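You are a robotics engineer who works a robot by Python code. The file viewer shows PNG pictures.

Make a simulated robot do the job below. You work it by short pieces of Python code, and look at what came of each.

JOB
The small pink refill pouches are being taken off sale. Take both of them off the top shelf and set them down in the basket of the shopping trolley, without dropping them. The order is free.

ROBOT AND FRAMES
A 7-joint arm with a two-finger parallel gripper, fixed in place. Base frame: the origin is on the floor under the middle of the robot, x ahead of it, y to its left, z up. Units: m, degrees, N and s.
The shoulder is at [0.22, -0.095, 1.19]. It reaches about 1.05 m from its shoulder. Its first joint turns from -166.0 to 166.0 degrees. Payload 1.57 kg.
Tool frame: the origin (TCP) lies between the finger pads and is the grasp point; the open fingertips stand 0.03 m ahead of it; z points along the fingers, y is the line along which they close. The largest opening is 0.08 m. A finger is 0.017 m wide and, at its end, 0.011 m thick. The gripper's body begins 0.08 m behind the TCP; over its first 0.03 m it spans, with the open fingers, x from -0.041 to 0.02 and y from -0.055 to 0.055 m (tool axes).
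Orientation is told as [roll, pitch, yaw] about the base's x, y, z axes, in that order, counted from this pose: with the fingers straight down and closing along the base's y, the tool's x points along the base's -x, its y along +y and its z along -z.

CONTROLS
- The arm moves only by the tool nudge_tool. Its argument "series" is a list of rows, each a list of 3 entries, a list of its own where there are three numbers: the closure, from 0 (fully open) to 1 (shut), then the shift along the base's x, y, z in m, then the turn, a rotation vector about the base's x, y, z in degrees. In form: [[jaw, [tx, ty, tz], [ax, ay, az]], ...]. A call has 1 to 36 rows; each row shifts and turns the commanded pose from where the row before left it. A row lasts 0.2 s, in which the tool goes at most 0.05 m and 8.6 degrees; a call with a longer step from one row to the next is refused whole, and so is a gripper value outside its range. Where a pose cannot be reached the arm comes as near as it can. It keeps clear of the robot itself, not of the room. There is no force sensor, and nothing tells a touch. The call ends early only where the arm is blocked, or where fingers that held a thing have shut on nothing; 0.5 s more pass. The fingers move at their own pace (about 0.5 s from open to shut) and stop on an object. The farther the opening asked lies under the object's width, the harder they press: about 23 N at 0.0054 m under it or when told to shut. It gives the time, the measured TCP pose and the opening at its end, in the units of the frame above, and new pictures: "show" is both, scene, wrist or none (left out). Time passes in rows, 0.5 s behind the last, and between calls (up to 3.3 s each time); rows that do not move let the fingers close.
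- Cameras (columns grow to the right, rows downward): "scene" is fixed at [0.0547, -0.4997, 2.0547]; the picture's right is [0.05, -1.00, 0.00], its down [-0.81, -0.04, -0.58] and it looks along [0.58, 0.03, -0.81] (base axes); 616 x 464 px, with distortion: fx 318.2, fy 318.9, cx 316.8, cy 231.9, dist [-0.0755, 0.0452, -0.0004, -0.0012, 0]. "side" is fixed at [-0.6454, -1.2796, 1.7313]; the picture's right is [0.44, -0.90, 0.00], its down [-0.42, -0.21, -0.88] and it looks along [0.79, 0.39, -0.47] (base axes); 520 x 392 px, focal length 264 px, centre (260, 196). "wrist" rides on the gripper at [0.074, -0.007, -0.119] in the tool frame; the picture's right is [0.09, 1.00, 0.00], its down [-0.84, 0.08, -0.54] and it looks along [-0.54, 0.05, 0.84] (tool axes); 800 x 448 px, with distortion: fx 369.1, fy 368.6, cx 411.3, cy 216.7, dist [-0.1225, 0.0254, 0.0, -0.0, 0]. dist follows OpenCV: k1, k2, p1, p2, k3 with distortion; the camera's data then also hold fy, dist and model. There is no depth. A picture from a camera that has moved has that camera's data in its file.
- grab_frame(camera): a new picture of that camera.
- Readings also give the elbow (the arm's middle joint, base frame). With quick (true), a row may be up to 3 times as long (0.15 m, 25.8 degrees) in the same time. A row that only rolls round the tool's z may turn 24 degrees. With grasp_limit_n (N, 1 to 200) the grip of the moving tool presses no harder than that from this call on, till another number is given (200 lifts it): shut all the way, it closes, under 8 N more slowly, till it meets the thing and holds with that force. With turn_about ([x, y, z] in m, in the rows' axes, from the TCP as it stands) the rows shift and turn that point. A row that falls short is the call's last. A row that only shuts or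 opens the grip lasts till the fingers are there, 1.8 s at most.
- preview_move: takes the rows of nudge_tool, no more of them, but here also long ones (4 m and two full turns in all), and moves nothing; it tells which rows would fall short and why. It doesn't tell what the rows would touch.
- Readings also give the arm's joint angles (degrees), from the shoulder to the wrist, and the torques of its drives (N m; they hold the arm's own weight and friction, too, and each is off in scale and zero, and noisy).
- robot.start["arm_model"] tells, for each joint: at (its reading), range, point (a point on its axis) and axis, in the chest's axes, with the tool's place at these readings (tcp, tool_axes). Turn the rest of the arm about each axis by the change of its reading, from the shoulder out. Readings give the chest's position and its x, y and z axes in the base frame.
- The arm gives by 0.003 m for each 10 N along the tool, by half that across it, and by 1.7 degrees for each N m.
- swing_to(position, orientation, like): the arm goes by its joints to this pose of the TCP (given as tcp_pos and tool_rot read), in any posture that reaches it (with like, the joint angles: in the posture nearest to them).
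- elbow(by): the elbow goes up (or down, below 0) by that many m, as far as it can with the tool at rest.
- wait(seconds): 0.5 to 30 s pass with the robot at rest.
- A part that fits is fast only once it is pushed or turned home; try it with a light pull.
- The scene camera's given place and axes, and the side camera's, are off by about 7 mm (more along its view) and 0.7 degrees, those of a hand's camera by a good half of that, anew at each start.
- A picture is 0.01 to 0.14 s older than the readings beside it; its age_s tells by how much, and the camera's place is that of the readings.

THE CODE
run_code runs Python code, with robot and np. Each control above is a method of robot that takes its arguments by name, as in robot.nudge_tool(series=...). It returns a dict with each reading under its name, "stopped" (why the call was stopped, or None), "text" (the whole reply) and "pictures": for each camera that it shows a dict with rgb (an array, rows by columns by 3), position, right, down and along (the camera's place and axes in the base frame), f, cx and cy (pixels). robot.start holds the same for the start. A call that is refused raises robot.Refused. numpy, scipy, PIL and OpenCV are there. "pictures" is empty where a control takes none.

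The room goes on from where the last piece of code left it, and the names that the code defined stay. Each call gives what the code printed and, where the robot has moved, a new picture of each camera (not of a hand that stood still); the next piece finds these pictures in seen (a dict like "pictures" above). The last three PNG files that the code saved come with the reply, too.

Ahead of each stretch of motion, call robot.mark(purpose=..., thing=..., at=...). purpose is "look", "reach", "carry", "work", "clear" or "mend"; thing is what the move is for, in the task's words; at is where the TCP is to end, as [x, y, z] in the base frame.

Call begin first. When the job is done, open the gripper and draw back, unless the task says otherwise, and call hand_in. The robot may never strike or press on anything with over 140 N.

Request:
begin()

```text
The code runs in /workdir/runs/start0.
time_s: 0.0
tcp_pos: [0.5307, -0.151, 1.4512]
tool_rot: [0.0, 0.2, -0.1]
width: 0.0799
joint angles: [2.7, -14.6, -5.6, 102.3, -38.4, 112.7, -45.1]
joint torques: [-0.33, -6.02, 0.36, -10.64, -0.01, -0.02, 0.08]
elbow: [0.1489, -0.0957, 1.6196]
chest position: [0.2204, 0.0005, 1.1904]
chest axes: [[1.0, 0.0, -0.0007], [0.0, 1.0, 0.0006], [0.0007, -0.0006, 1.0]]
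at 0 s; pictures: scene, wrist, side
```

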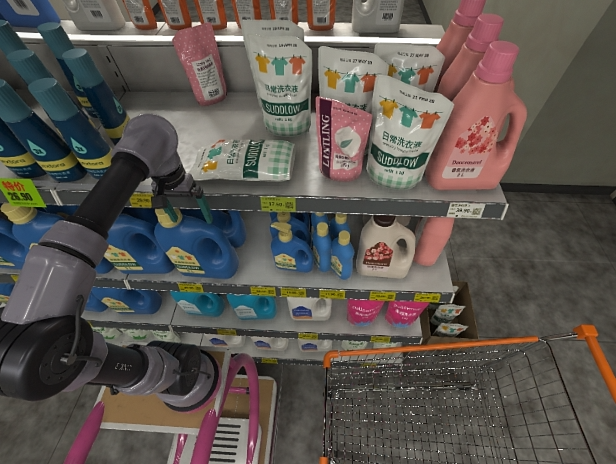

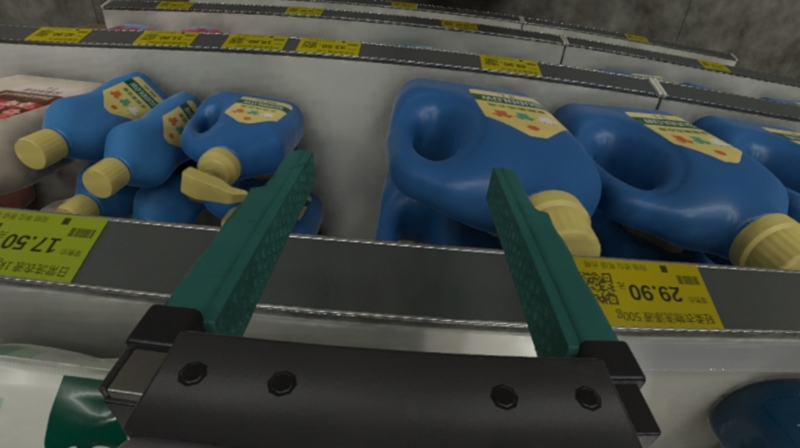

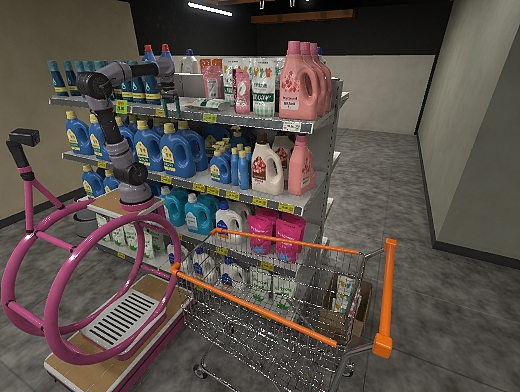

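```python
import cv2, json
from PIL import Image
s=robot.start
print(s.keys())
print(s['arm_model'])
P=s['pictures']
for k in P:
    print(k,{a:(b if a!='rgb' else b.shape) for a,b in P[k].items()})
def crop(p,box,sc,name):
    im=Image.fromarray(p['rgb']).crop(box)
    im=im.resize((int(im.width*sc),int(im.height*sc)),Image.LANCZOS); im.save(name)
crop(P['scene'],(150,0,470,230),4,'a.png')
crop(P['side'],(140,30,350,150),6,'b.png')
crop(P['side'],(150,200,410,392),5,'c.png')
```

```text
dict_keys(['stopped', 'text', 'time_s', 'tcp_pos', 'tool_rot', 'width', 'joint angles', 'joint torques', 'elbow', 'chest position', 'chest axes', 'pictures', 'arm_model'])
{'at': [2.69, -14.61, -5.63, 102.29, -38.35, 112.73, -45.12], 'range': [[-164.0, 164.0], [-84.0, 118.0], [-147.0, 147.0], [2.0, 147.0], [-164.0, 164.0], [-164.0, 164.0], [-172.0, 172.0]], 'point': [[-0.0007, -0.0943, -0.1493], [-0.0008, -0.0942, 0.0007], [-0.0338, -0.0926, 0.1268], [-0.0718, -0.0946, 0.4314], [0.0484, -0.1129, 0.4768], [0.3076, -0.1502, 0.4873], [0.3077, -0.1503, 0.4173]], 'axis': [[0.0007, -0.0006, -1.0], [0.0469, 0.9989, -0.0006], [-0.2526, 0.0124, 0.9675], [0.1414, 0.9897, 0.0242], [0.989, -0.1423, 0.0401], [0.6139, 0.6107, -0.5003], [0.0005, -0.0006, -1.0]], 'slides': [False, False, False, False, False, False, False], 'tcp': [0.3077, -0.1504, 0.2623], 'tool_axes': [[-1.0, 0.0, -0.0005], [0.0, 1.0, -0.0006], [0.0005, -0.0006, -1.0]]}
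scene {'position': array([ 0.0547, -0.4997,  2.0547]), 'right': array([ 0.0491, -0.9988,  0.    ]), 'down': array([-0.8123, -0.04  , -0.5819]), 'along': array([ 0.5812,  0.0286, -0.8133]), 'f': 318.2, 'cx': 316.8, 'cy': 231.9, 'fy': 318.9, 'dist': array([-0.0755,  0.0452, -0.0004, -0.0012,  0.    ]), 'model': 'radial', 'age_s': 0.077, 'rgb': (464, 616, 3)}
wrist {'position': array([ 0.4565, -0.1595,  1.5698]), 'right': array([-9.420e-02,  9.956e-01,  3.000e-04]), 'down': array([0.8375, 0.0791, 0.5406]), 'along': array([ 0.5382,  0.0511, -0.8412]), 'f': 369.1, 'cx': 411.3, 'cy': 216.7, 'fy': 368.6, 'dist': array([-0.1225,  0.0254,  0.    , -0.    ,  0.    ]), 'model': 'radial', 'age_s': 0.025, 'rgb': (448, 800, 3)}
side {'position': array([-0.6454, -1.2796,  1.7313]), 'right': array([ 0.4427, -0.8967,  0.    ]), 'down': array([-0.4193, -0.207 , -0.8839]), 'along': array([ 0.7926,  0.3914, -0.4676]), 'f': 263.6, 'cx': 260.0, 'cy': 196.0, 'age_s': 0.044, 'rgb': (392, 520, 3)}
at 0 s; pictures: a.png, b.png, c.png
```

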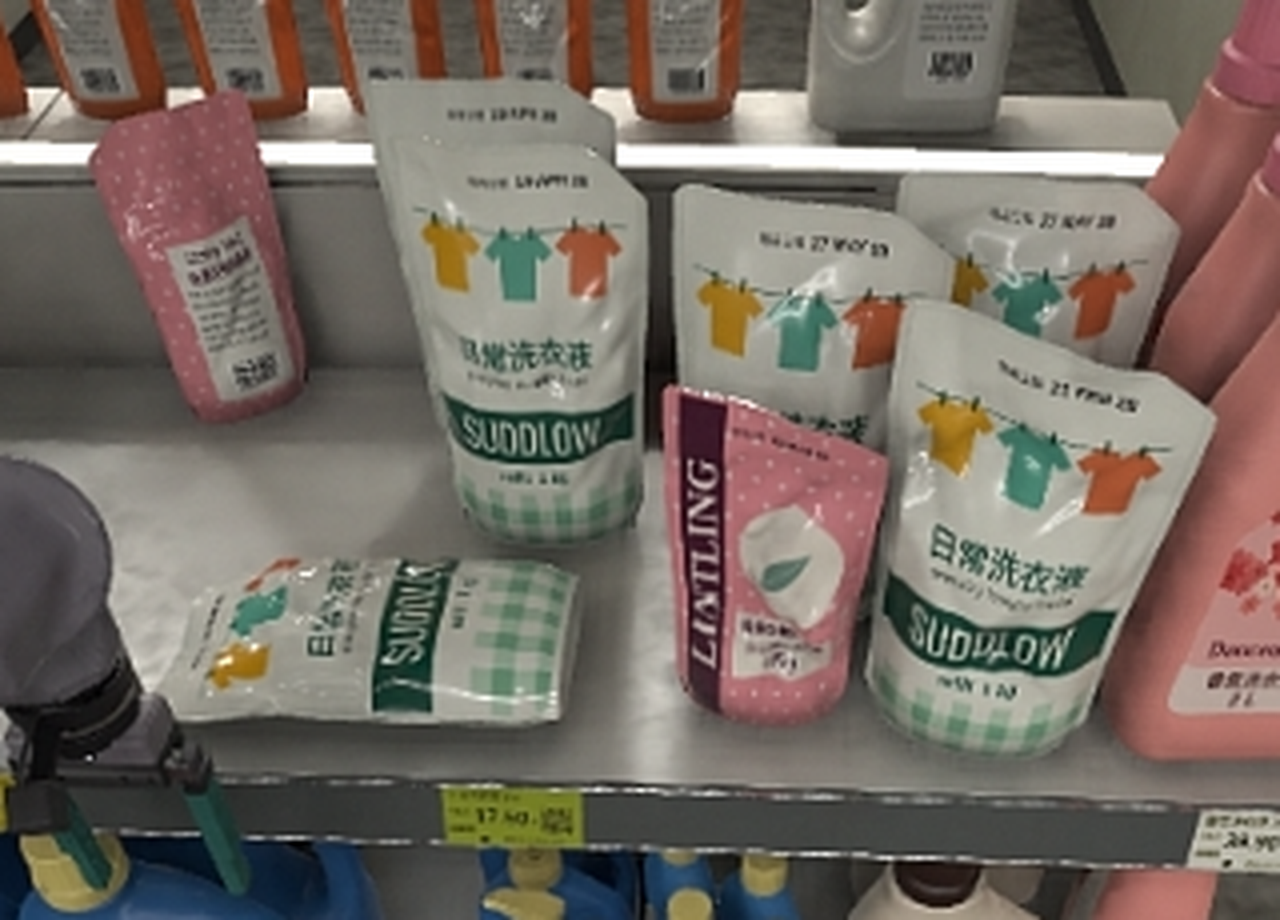

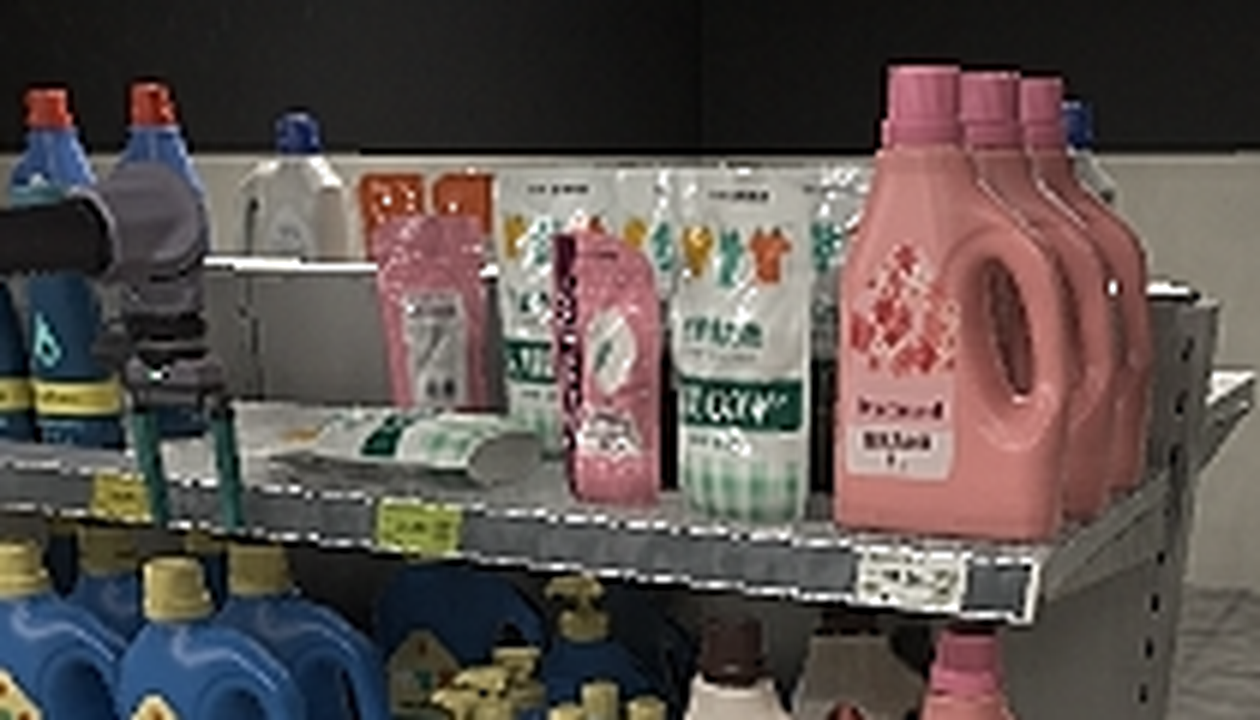

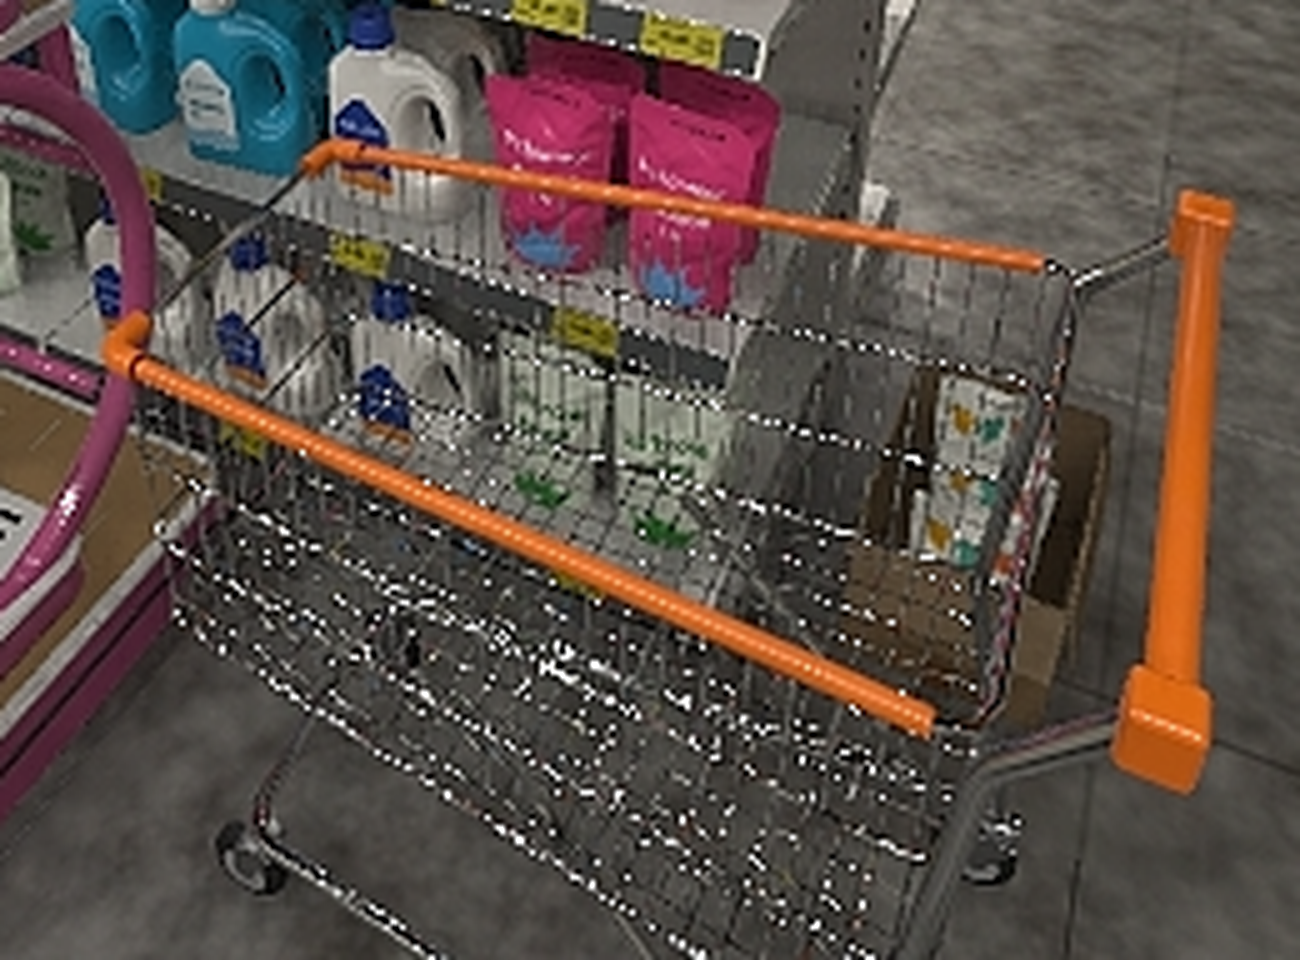

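```python
def KD(p):
    K=np.array([[p['f'],0,p['cx']],[0,p.get('fy',p['f']),p['cy']],[0,0,1.]])
    return K,np.array(p.get('dist',np.zeros(5)),float)
def ray(p,u,v):
    K,D=KD(p)
    x,y=cv2.undistortPointsIter(np.array([[[u,v]]],float),K,D,None,None,(3,100,1e-9))[0,0]
    d=x*np.array(p['right'])+y*np.array(p['down'])+np.array(p['along'])
    return np.array(p['position']),d/np.linalg.norm(d)
def proj(p,X):
    K,D=KD(p)
    X=np.atleast_2d(X)-p['position']
    c=np.stack([X@p['right'],X@p['down'],X@p['along']],1)
    return cv2.projectPoints(c,np.zeros(3),np.zeros(3),K,D)[0][:,0]
def tri(*obs):
    A=np.zeros((3,3));b=np.zeros(3);R=[]
    for p,u,v in obs:
        o,d=ray(p,u,v);M=np.eye(3)-np.outer(d,d);A+=M;b+=M@o;R.append((o,M))
    X=np.linalg.solve(A,b)
    return X.round(4),[round(float(np.linalg.norm(M@(X-o))),4) for o,M in R]
def onz(p,u,v,z):
    o,d=ray(p,u,v);return (o+d*(z-o[2])/d[2]).round(4)
S,Sd,W=P['scene'],P['side'],P['wrist']
a=lambda x,y:(S,150+x/4-.5,y/4-.5)
b=lambda x,y:(Sd,140+x/6-.5,30+y/6-.5)
c=lambda x,y:(Sd,150+x/5-.5,200+y/5-.5)
print('front TL',tri(a(667,387),b(555,235)))
print('front TR',tri(a(888,458),b(655,262)))
print('front bottom',tri(a(760,722),b(610,505)))
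print('back TR',tri(a(243,90),b(480,217)))
print('back TL notch',tri(a(90,160),b(372,245)))
print('tag TL',tri(a(443,788),b(378,498)),'BR',tri(a(585,848),b(458,556)))
print('finger R',tri(a(238,893),b(232,530)),'L',tri(a(100,887),b(160,522)))
print('big front TL',tri(a(908,300),b(678,168)))
print('big mid TL',tri(a(385,140),b(497,172)))
print('trolley far front corner',tri((S,327,355),c(325,150)))
print('trolley near front corner',tri((S,323,461),c(135,322)))
print('trolley far rail end',tri((S,539,338),c(1045,265)))
print('trolley handle',tri((S,586,330),c(1205,205)))
r=robot.grab_frame(camera='scene'); print(r.keys(), r['text'])
crop(S,(300,300,616,464),4,'a.png')
```

```text
front TL (array([ 0.6745, -0.466 ,  1.677 ]), [0.0034, 0.0034])
front TR (array([ 0.6417, -0.5833,  1.6599]), [0.0037, 0.0037])
front bottom (array([ 0.6495, -0.5277,  1.4554]), [0.0033, 0.0033])
back TR (array([ 1.0398, -0.1427,  1.6793]), [0.0053, 0.0053])
back TL notch (array([ 0.9818, -0.0365,  1.6525]), [0.0099, 0.0099])
tag TL (array([ 0.5754, -0.3273,  1.4587]), [0.0075, 0.0075]) BR (array([ 0.5682, -0.4157,  1.4152]), [0.006, 0.006])
finger R (array([ 0.5106, -0.2046,  1.4292]), [0.0069, 0.0069]) L (array([ 0.512 , -0.1147,  1.428 ]), [0.0071, 0.0071])
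big front TL (array([ 0.6757, -0.5871,  1.7288]), [0.0023, 0.0023])
big mid TL (array([ 0.8546, -0.2896,  1.7246]), [0.003, 0.003])
trolley far front corner (array([ 0.3485, -0.5142,  0.871 ]), [0.0113, 0.0113])
trolley near front corner (array([ 0.0319, -0.5158,  0.8727]), [0.0068, 0.0068])
trolley far rail end (array([ 0.4216, -1.2712,  0.933 ]), [0.0097, 0.0097])
trolley handle (array([ 0.4287, -1.3805,  1.0289]), [0.0018, 0.0018])
dict_keys(['stopped', 'text', 'taken', 'pictures']) taken
at 0 s; pictures: a.png
```

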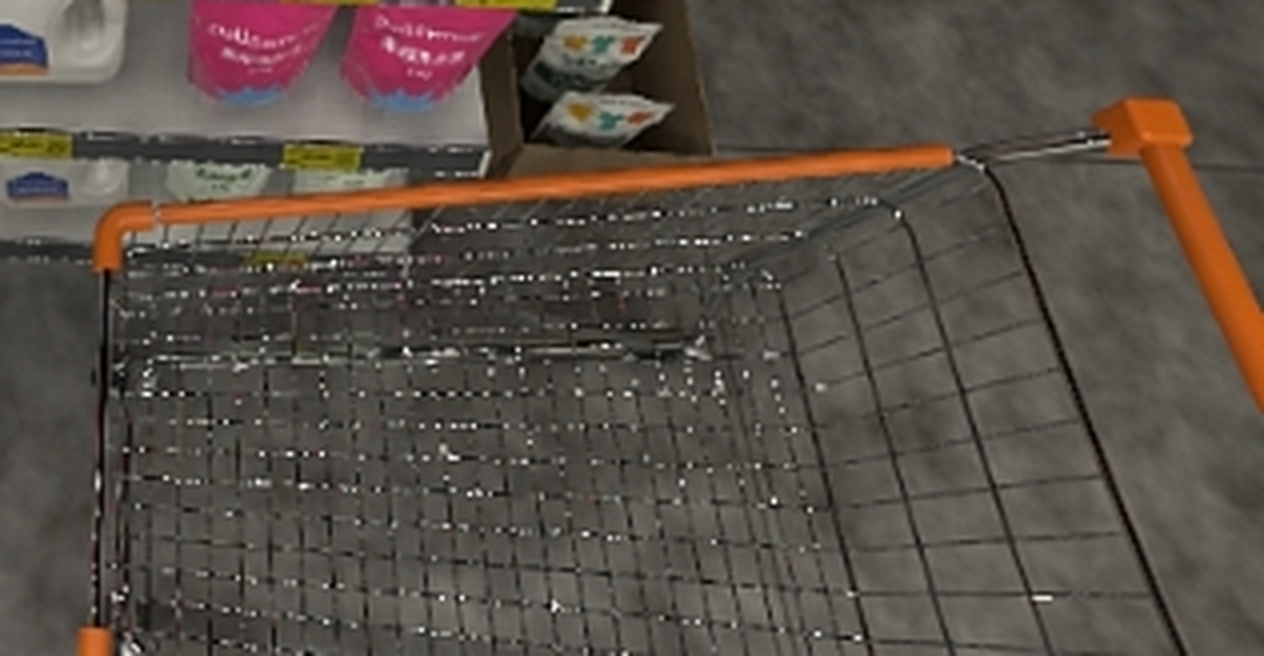

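```python
def avg(cam,n=8):
    L=[robot.grab_frame(camera=cam)['pictures'][cam] for i in range(n)]
    p=dict(L[0]);p['rgb']=np.mean([l['rgb'] for l in L],0).round().astype(np.uint8);return p
S=avg('scene');Sd=avg('side');W=avg('wrist',3)
S0,Sd0,W0=S,Sd,W
crop(S,(300,320,540,464),6,'a.png')
crop(Sd,(160,220,390,392),6,'b.png')
crop(S,(100,100,260,240),8,'c.png')
```

```text
at 0 s; pictures: a.png, b.png, c.png
```

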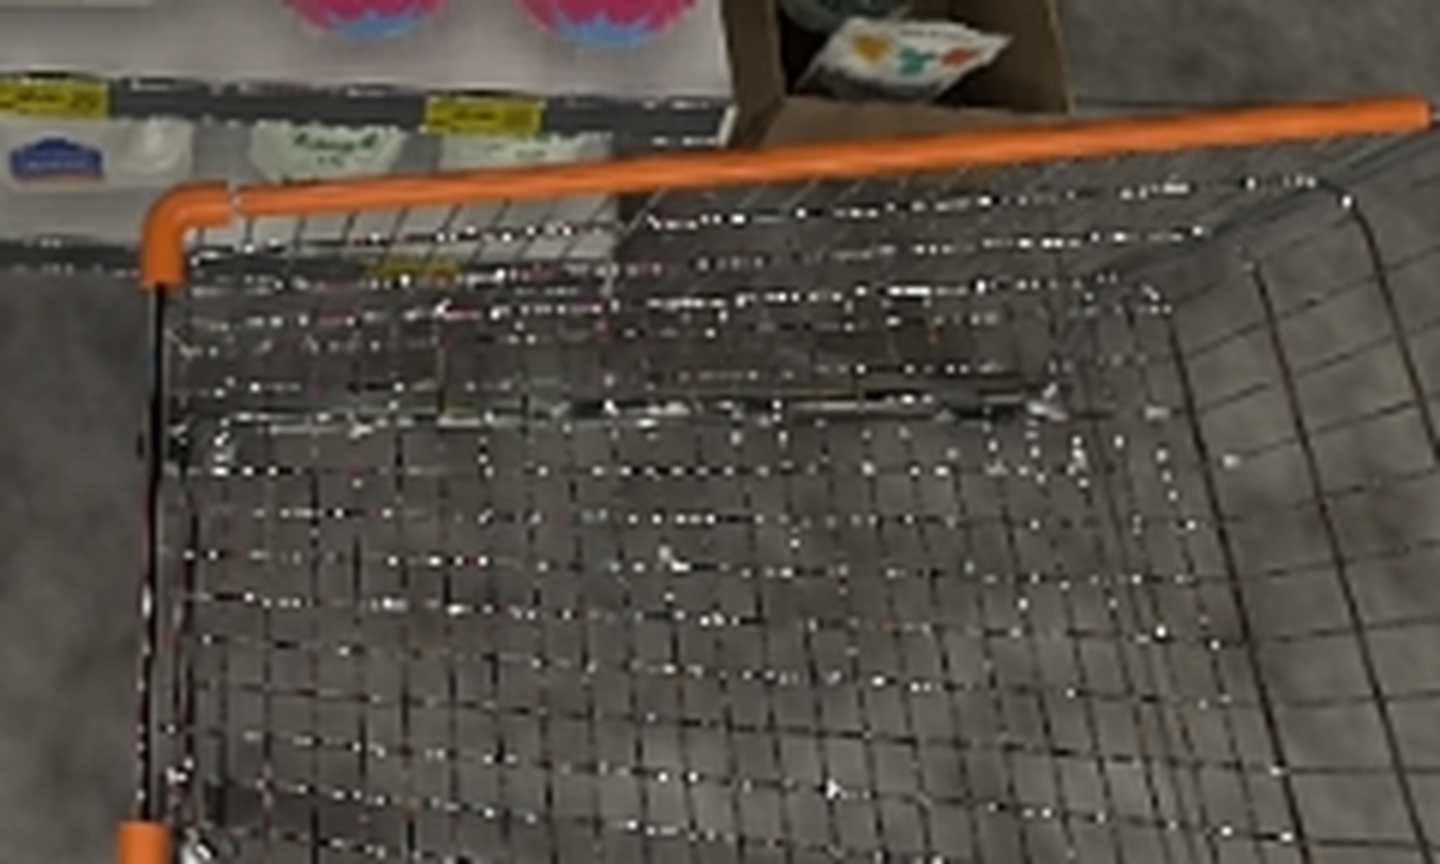

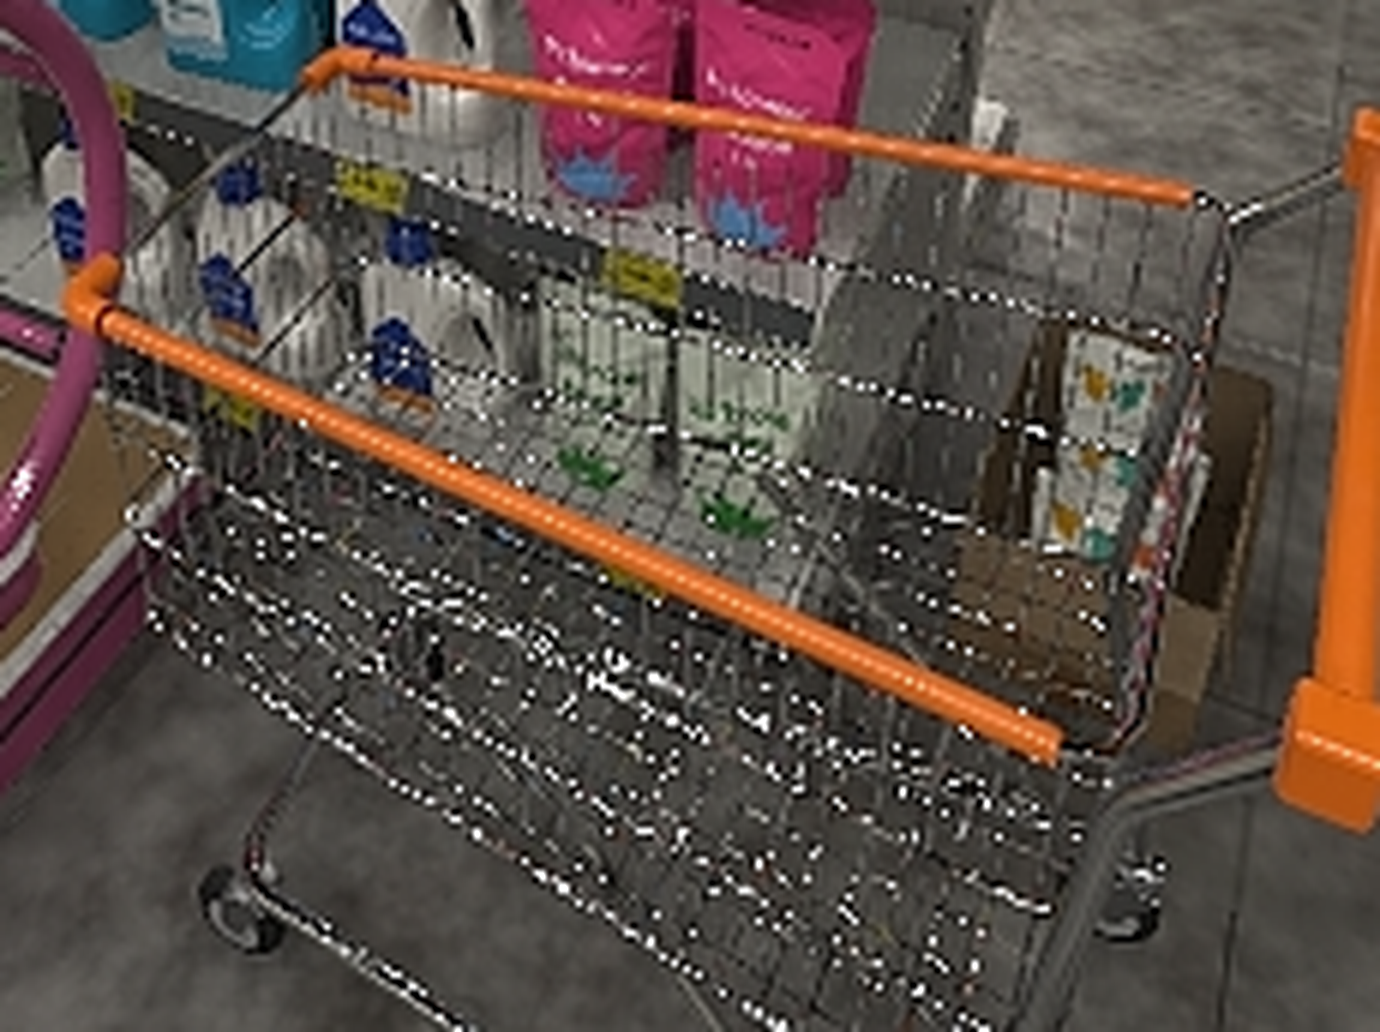

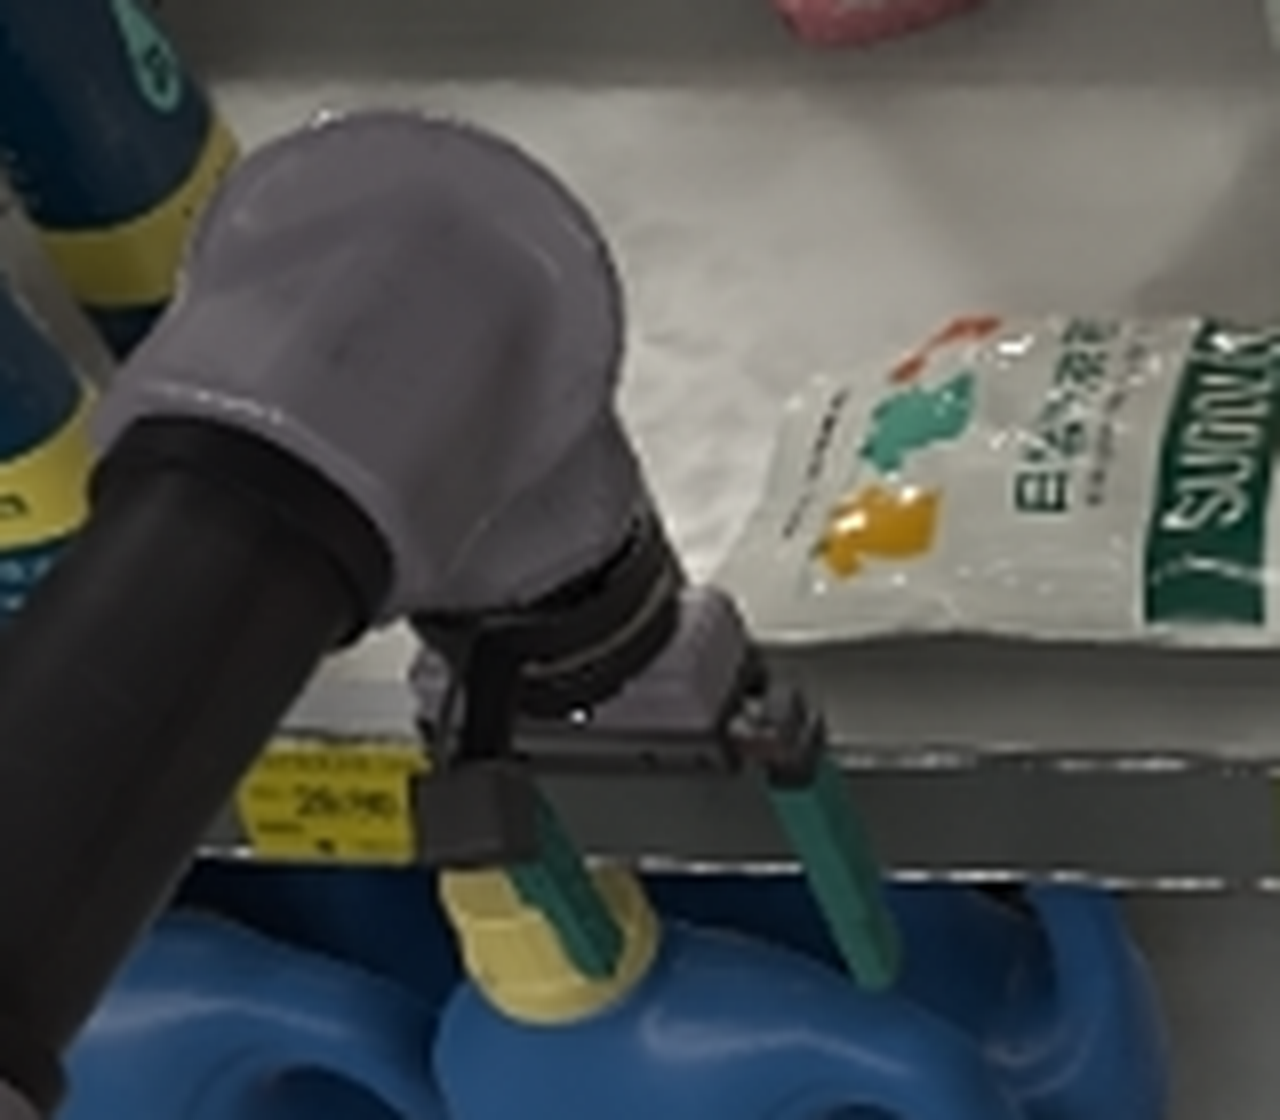

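```python
crop(S,(160,10,330,150),8,'a.png')
crop(Sd,(160,45,290,130),10,'b.png')
crop(S,(0,0,240,220),5,'c.png')
```

```text
at 0 s; pictures: a.png, b.png, c.png
```

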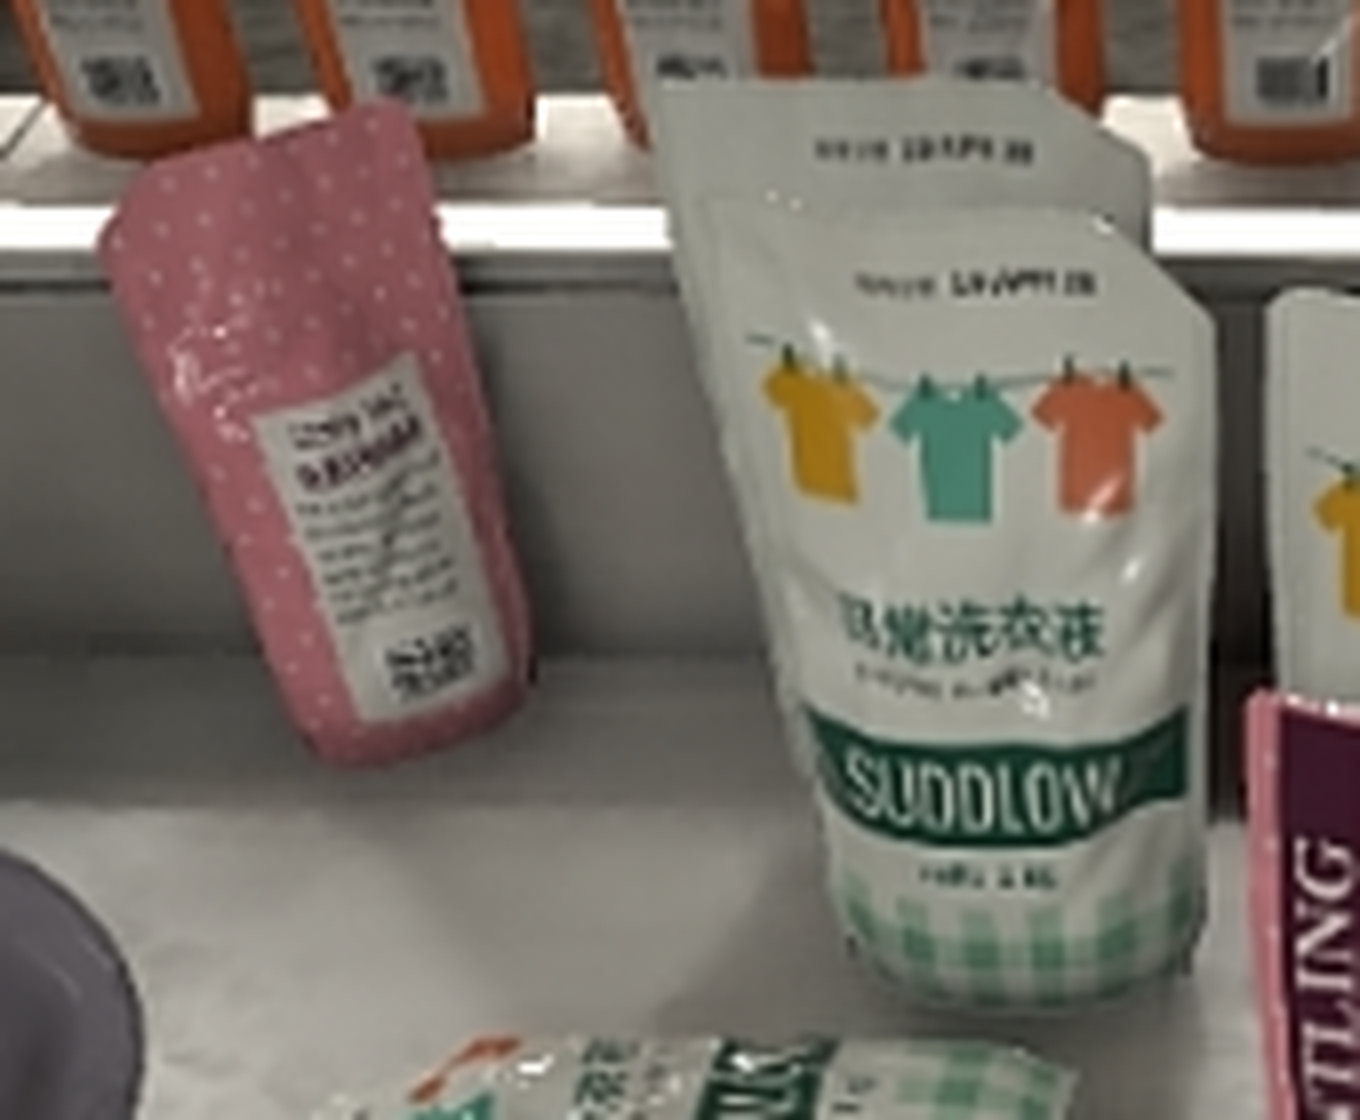

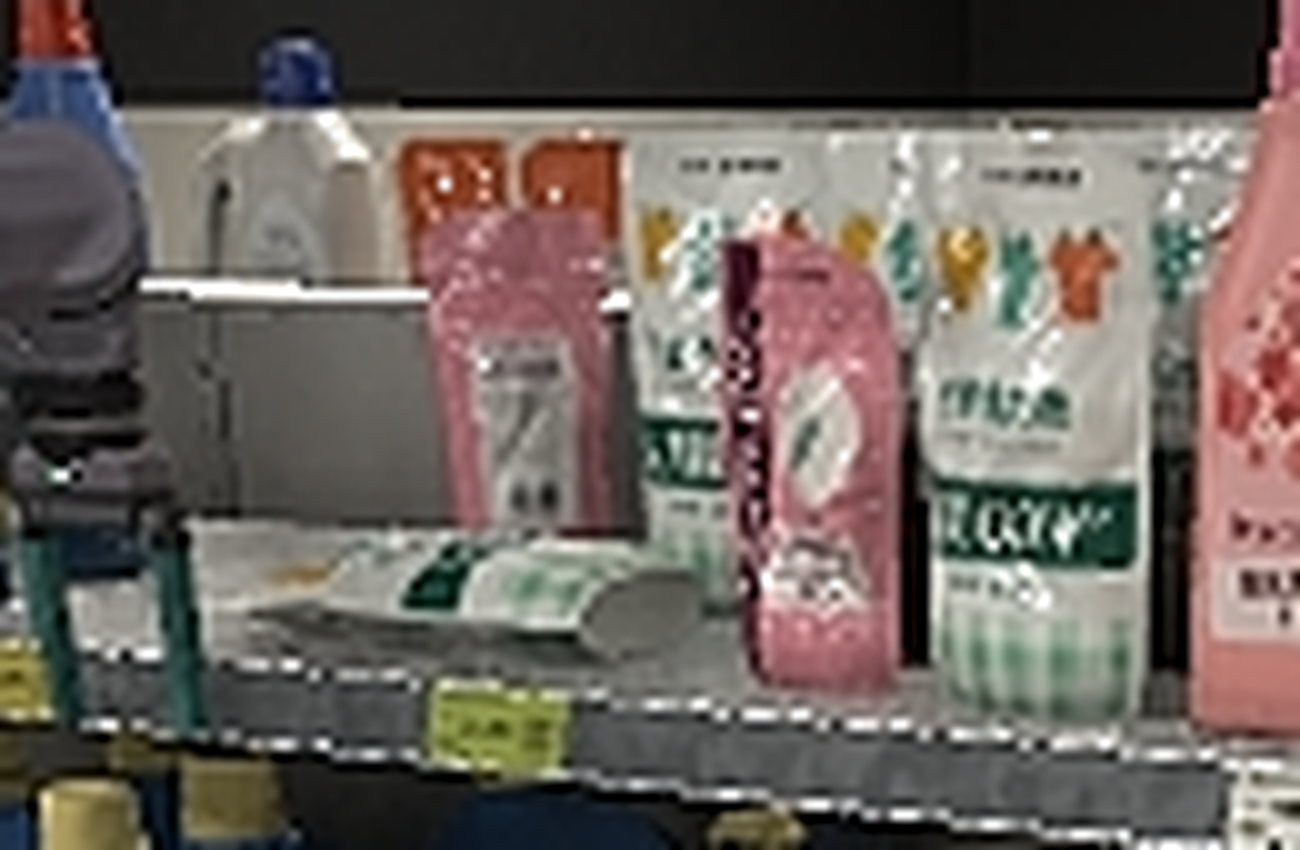

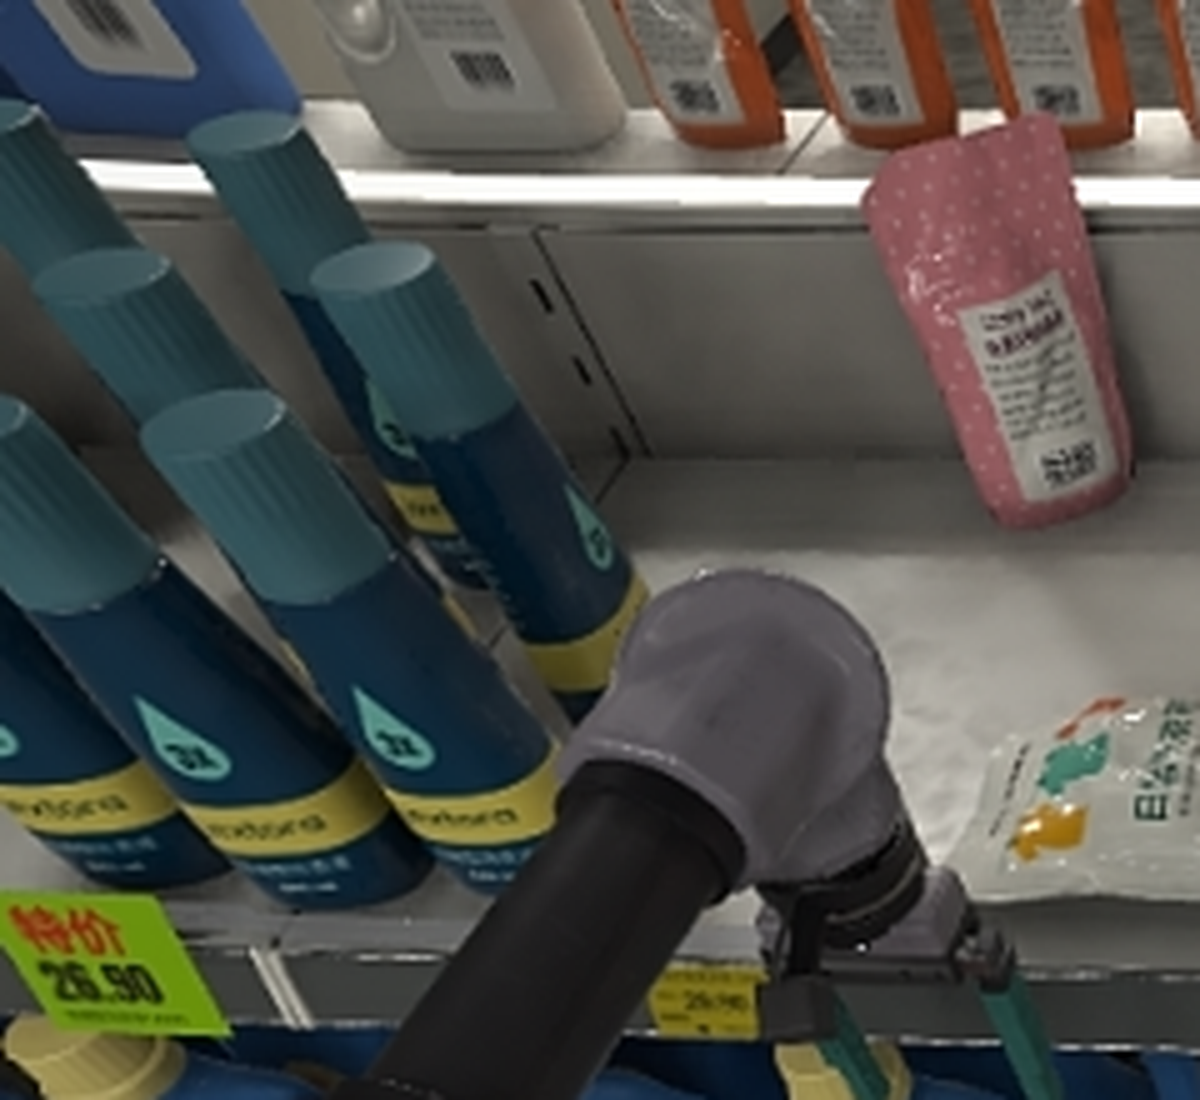

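```python
from scipy.spatial.transform import Rotation as Rot
from scipy.optimize import least_squares
def adj(p,d,local=False):
    q=dict(p);M=np.stack([p['right'],p['down'],p['along']],1)
    U,_,Vt=np.linalg.svd(M);M=U@Vt
    q['position']=p['position']+M@d[:3]
    M2=M@Rot.from_rotvec(d[3:]).as_matrix()
    q['right'],q['down'],q['along']=M2.T
    return q
def px(box,sc): return lambda x,y:(box[0]+x/sc-.5,box[1]+y/sc-.5)
a4=px((150,0),4);a8=px((160,10),8);b10=px((160,45),10);c8=px((100,100),8);b6=px((140,30),6);t6=px((300,320),6);u6=px((160,220),6)
pics={'S':S0,'D':Sd0,'W0':W0}
pts={
'fR':{'S':c8(878,975),'D':b10(190,732),'W0':(303,153)},
'fL':{'S':c8(606,963),'D':b10(70,722),'W0':(503,170)},
'tagTL':{'S':a4(443,788),'D':b10(433,680),'W0':(71,283)},
'tagBL':{'S':a4(448,845),'D':b10(428,757),'W0':(109,218)},
'tagTR':{'S':a4(583,793),'D':b10(572,695)},
'tagBR':{'S':a4(585,849),'D':b10(562,775)},
'tag2TL':{'S':c8(232,738),'W0':(723,330)},
'tag2BL':{'S':c8(260,858),'W0':(696,265)},
'fTL':{'S':a8(1250,690),'D':b10(722,238)},
'fTR':{'S':a4(888,458),'D':b10(893,295)},
'bTR':{'S':a8(410,97),'D':b10(603,210)},
'bTL':{'S':a8(98,235),'D':b10(420,250)},
'bLabTL':{'S':a8(252,418),'D':b10(472,342)},
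'bLabTR':{'S':a8(412,352),'D':b10(570,342)},
'bBar':{'S':a8(430,663),'D':b10(534,495)},
'shirtO':{'S':a4(1117,482),'D':b10(1081,275)},
'shirtY':{'S':a4(953,432),'D':b10(962,265)},
'shirtY2':{'S':a8(822,430),'D':b10(660,243)},
'railF0':{'S':t6(235,203),'D':u6(372,65)},
'railF1':{'S':t6(1428,113),'D':u6(1192,195)},
'cornF':{'S':t6(162,287),'D':u6(308,80)},
'cornN':{'S':t6(142,823),'D':u6(112,265)},
}
tcp0=np.array(s['tcp_pos'])
known={'fR':tcp0+[0,-.0455,-.03],'fL':tcp0+[0,.0455,-.03]}
def BA(pts,known,verbose=True):
    names=list(pts)
    X0=[tri(*[(pics[k],*uv) for k,uv in pts[n].items()])[0] if len(pts[n])>1 else known[n] for n in names]
    def cams(x): return {k:adj(p,x[0:6] if k[0]=='S' else x[6:12] if k[0]=='D' else x[12:18]) for k,p in pics.items()}
    sig=np.r_[[.005,.005,.009],[.008]*3,[.005,.005,.009],[.008]*3,[.003,.003,.005],[.005]*3]
    def res(x):
        C=cams(x);r=list(x[:18]/sig)
        for i,n in enumerate(names):
            X=x[18+3*i:21+3*i]
            for k,uv in pts[n].items(): r+=list((proj(C[k],X)[0]-uv)/(1.5 if k[0]=='W' else .5))
            if n in known: r+=list((X-known[n])/.002)
        return np.array(r)
    o=least_squares(res,np.r_[np.zeros(18),np.ravel(X0)],loss='soft_l1',x_scale=.01)
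    x=o.x;C=cams(x);out={}
    for i,n in enumerate(names):
        out[n]=x[18+3*i:21+3*i]
        if verbose: print(n,out[n].round(4),{k:(proj(C[k],out[n])[0]-uv).round(1).tolist() for k,uv in pts[n].items()})
    print((x[:18]/sig).round(1))
    return x[:18],C,out
cal,C,X=BA(pts,known)
print(proj(W0,known['fR']),proj(W0,known['fL']))
```

```text
fR [ 0.5299 -0.1966  1.4214] {'S': [0.2, 0.5], 'D': [-0.2, -0.2], 'W0': [0.1, 0.8]}
fL [ 0.5302 -0.1066  1.4205] {'S': [0.2, 0.9], 'D': [-0.3, -0.5], 'W0': [0.4, 1.0]}
tagTL [ 0.6001 -0.3195  1.4458] {'S': [-0.3, -0.2], 'D': [0.3, 0.4], 'W0': [-0.2, -0.3]}
tagBL [ 0.5853 -0.3198  1.4063] {'S': [-0.0, -0.3], 'D': [-0.1, 0.3], 'W0': [-0.1, -0.3]}
tagTR [ 0.5977 -0.4116  1.4475] {'S': [0.1, -0.1], 'D': [-0.2, 0.1]}
tagBR [ 0.5846 -0.4115  1.407 ] {'S': [0.0, -0.0], 'D': [-0.1, 0.0]}
tag2TL [0.6028 0.0383 1.4454] {'S': [0.0, -0.1], 'W0': [0.1, -0.2]}
tag2BL [0.5948 0.0506 1.3946] {'S': [-0.0, -0.7], 'W0': [-0.1, -1.1]}
fTL [ 0.6959 -0.4611  1.6727] {'S': [0.0, -0.0], 'D': [-0.1, 0.1]}
fTR [ 0.6649 -0.5831  1.6514] {'S': [-0.1, 0.1], 'D': [0.3, -0.3]}
bTR [ 1.0899 -0.1248  1.6723] {'S': [0.0, -0.0], 'D': [-0.0, 0.0]}
bTL [ 1.0287 -0.0159  1.6484] {'S': [-0.1, 0.1], 'D': [0.6, -0.3]}
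bLabTL [ 1.0124 -0.0603  1.5899] {'S': [0.0, -0.0], 'D': [-0.0, 0.0]}
bLabTR [ 1.0666 -0.1085  1.5895] {'S': [-0.1, 0.1], 'D': [0.3, -0.2]}
bBar [ 1.009  -0.1046  1.4913] {'S': [0.1, -0.0], 'D': [-0.1, 0.1]}
shirtO [ 0.6346 -0.6994  1.6628] {'S': [0.1, -0.1], 'D': [-0.2, 0.2]}
shirtY [ 0.6719 -0.617   1.6644] {'S': [0.0, -0.0], 'D': [-0.1, 0.1]}
shirtY2 [ 0.8604 -0.3157  1.6617] {'S': [0.1, -0.1], 'D': [-0.2, 0.2]}
railF0 [ 0.3713 -0.5537  0.8578] {'S': [-0.2, 0.2], 'D': [0.8, -0.2]}
railF1 [ 0.4361 -1.2741  0.9173] {'S': [-0.0, 0.0], 'D': [0.0, -0.0]}
cornF [ 0.3203 -0.5117  0.8591] {'S': [-0.0, 0.0], 'D': [0.1, -0.0]}
cornN [ 0.0512 -0.5117  0.8533] {'S': [0.1, -0.1], 'D': [-0.1, 0.0]}
[-0.  -0.5 -0.1  0.2 -1.   0.2  0.1  0.3  0.2 -0.   1.  -0.1  1.3  2.
  0.4 -0.  -0.1 -0.2]
[[313.04972561 169.47162644]] [[513.10255681 186.41641736]]
at 0 s; pictures: none, as the robot has not moved
```

```python
crop(W0,(240,130,580,260),4,'a.png')
for sx in (1,-1):
    for y in (-.051,-.04,.04,.051):
        print(sx,y,proj(W0,tcp0+[-.0085*sx,y,-.03]).round(1))
crop(Sd0,(30,40,200,140),8,'b.png')
crop(S0,(300,30,480,210),7,'c.png')
```

```text
1 -0.051 [[299.7 150.9]]
1 -0.04 [[324.8 152.8]]
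1 0.04 [[505.7 168.6]]
1 0.051 [[529.3 170.9]]
-1 -0.051 [[302.  185.3]]
-1 -0.04 [[325.8 187.1]]
-1 0.04 [[497.5 201.3]]
-1 0.051 [[520.1 203.2]]
at 0 s; pictures: a.png, b.png, c.png
```

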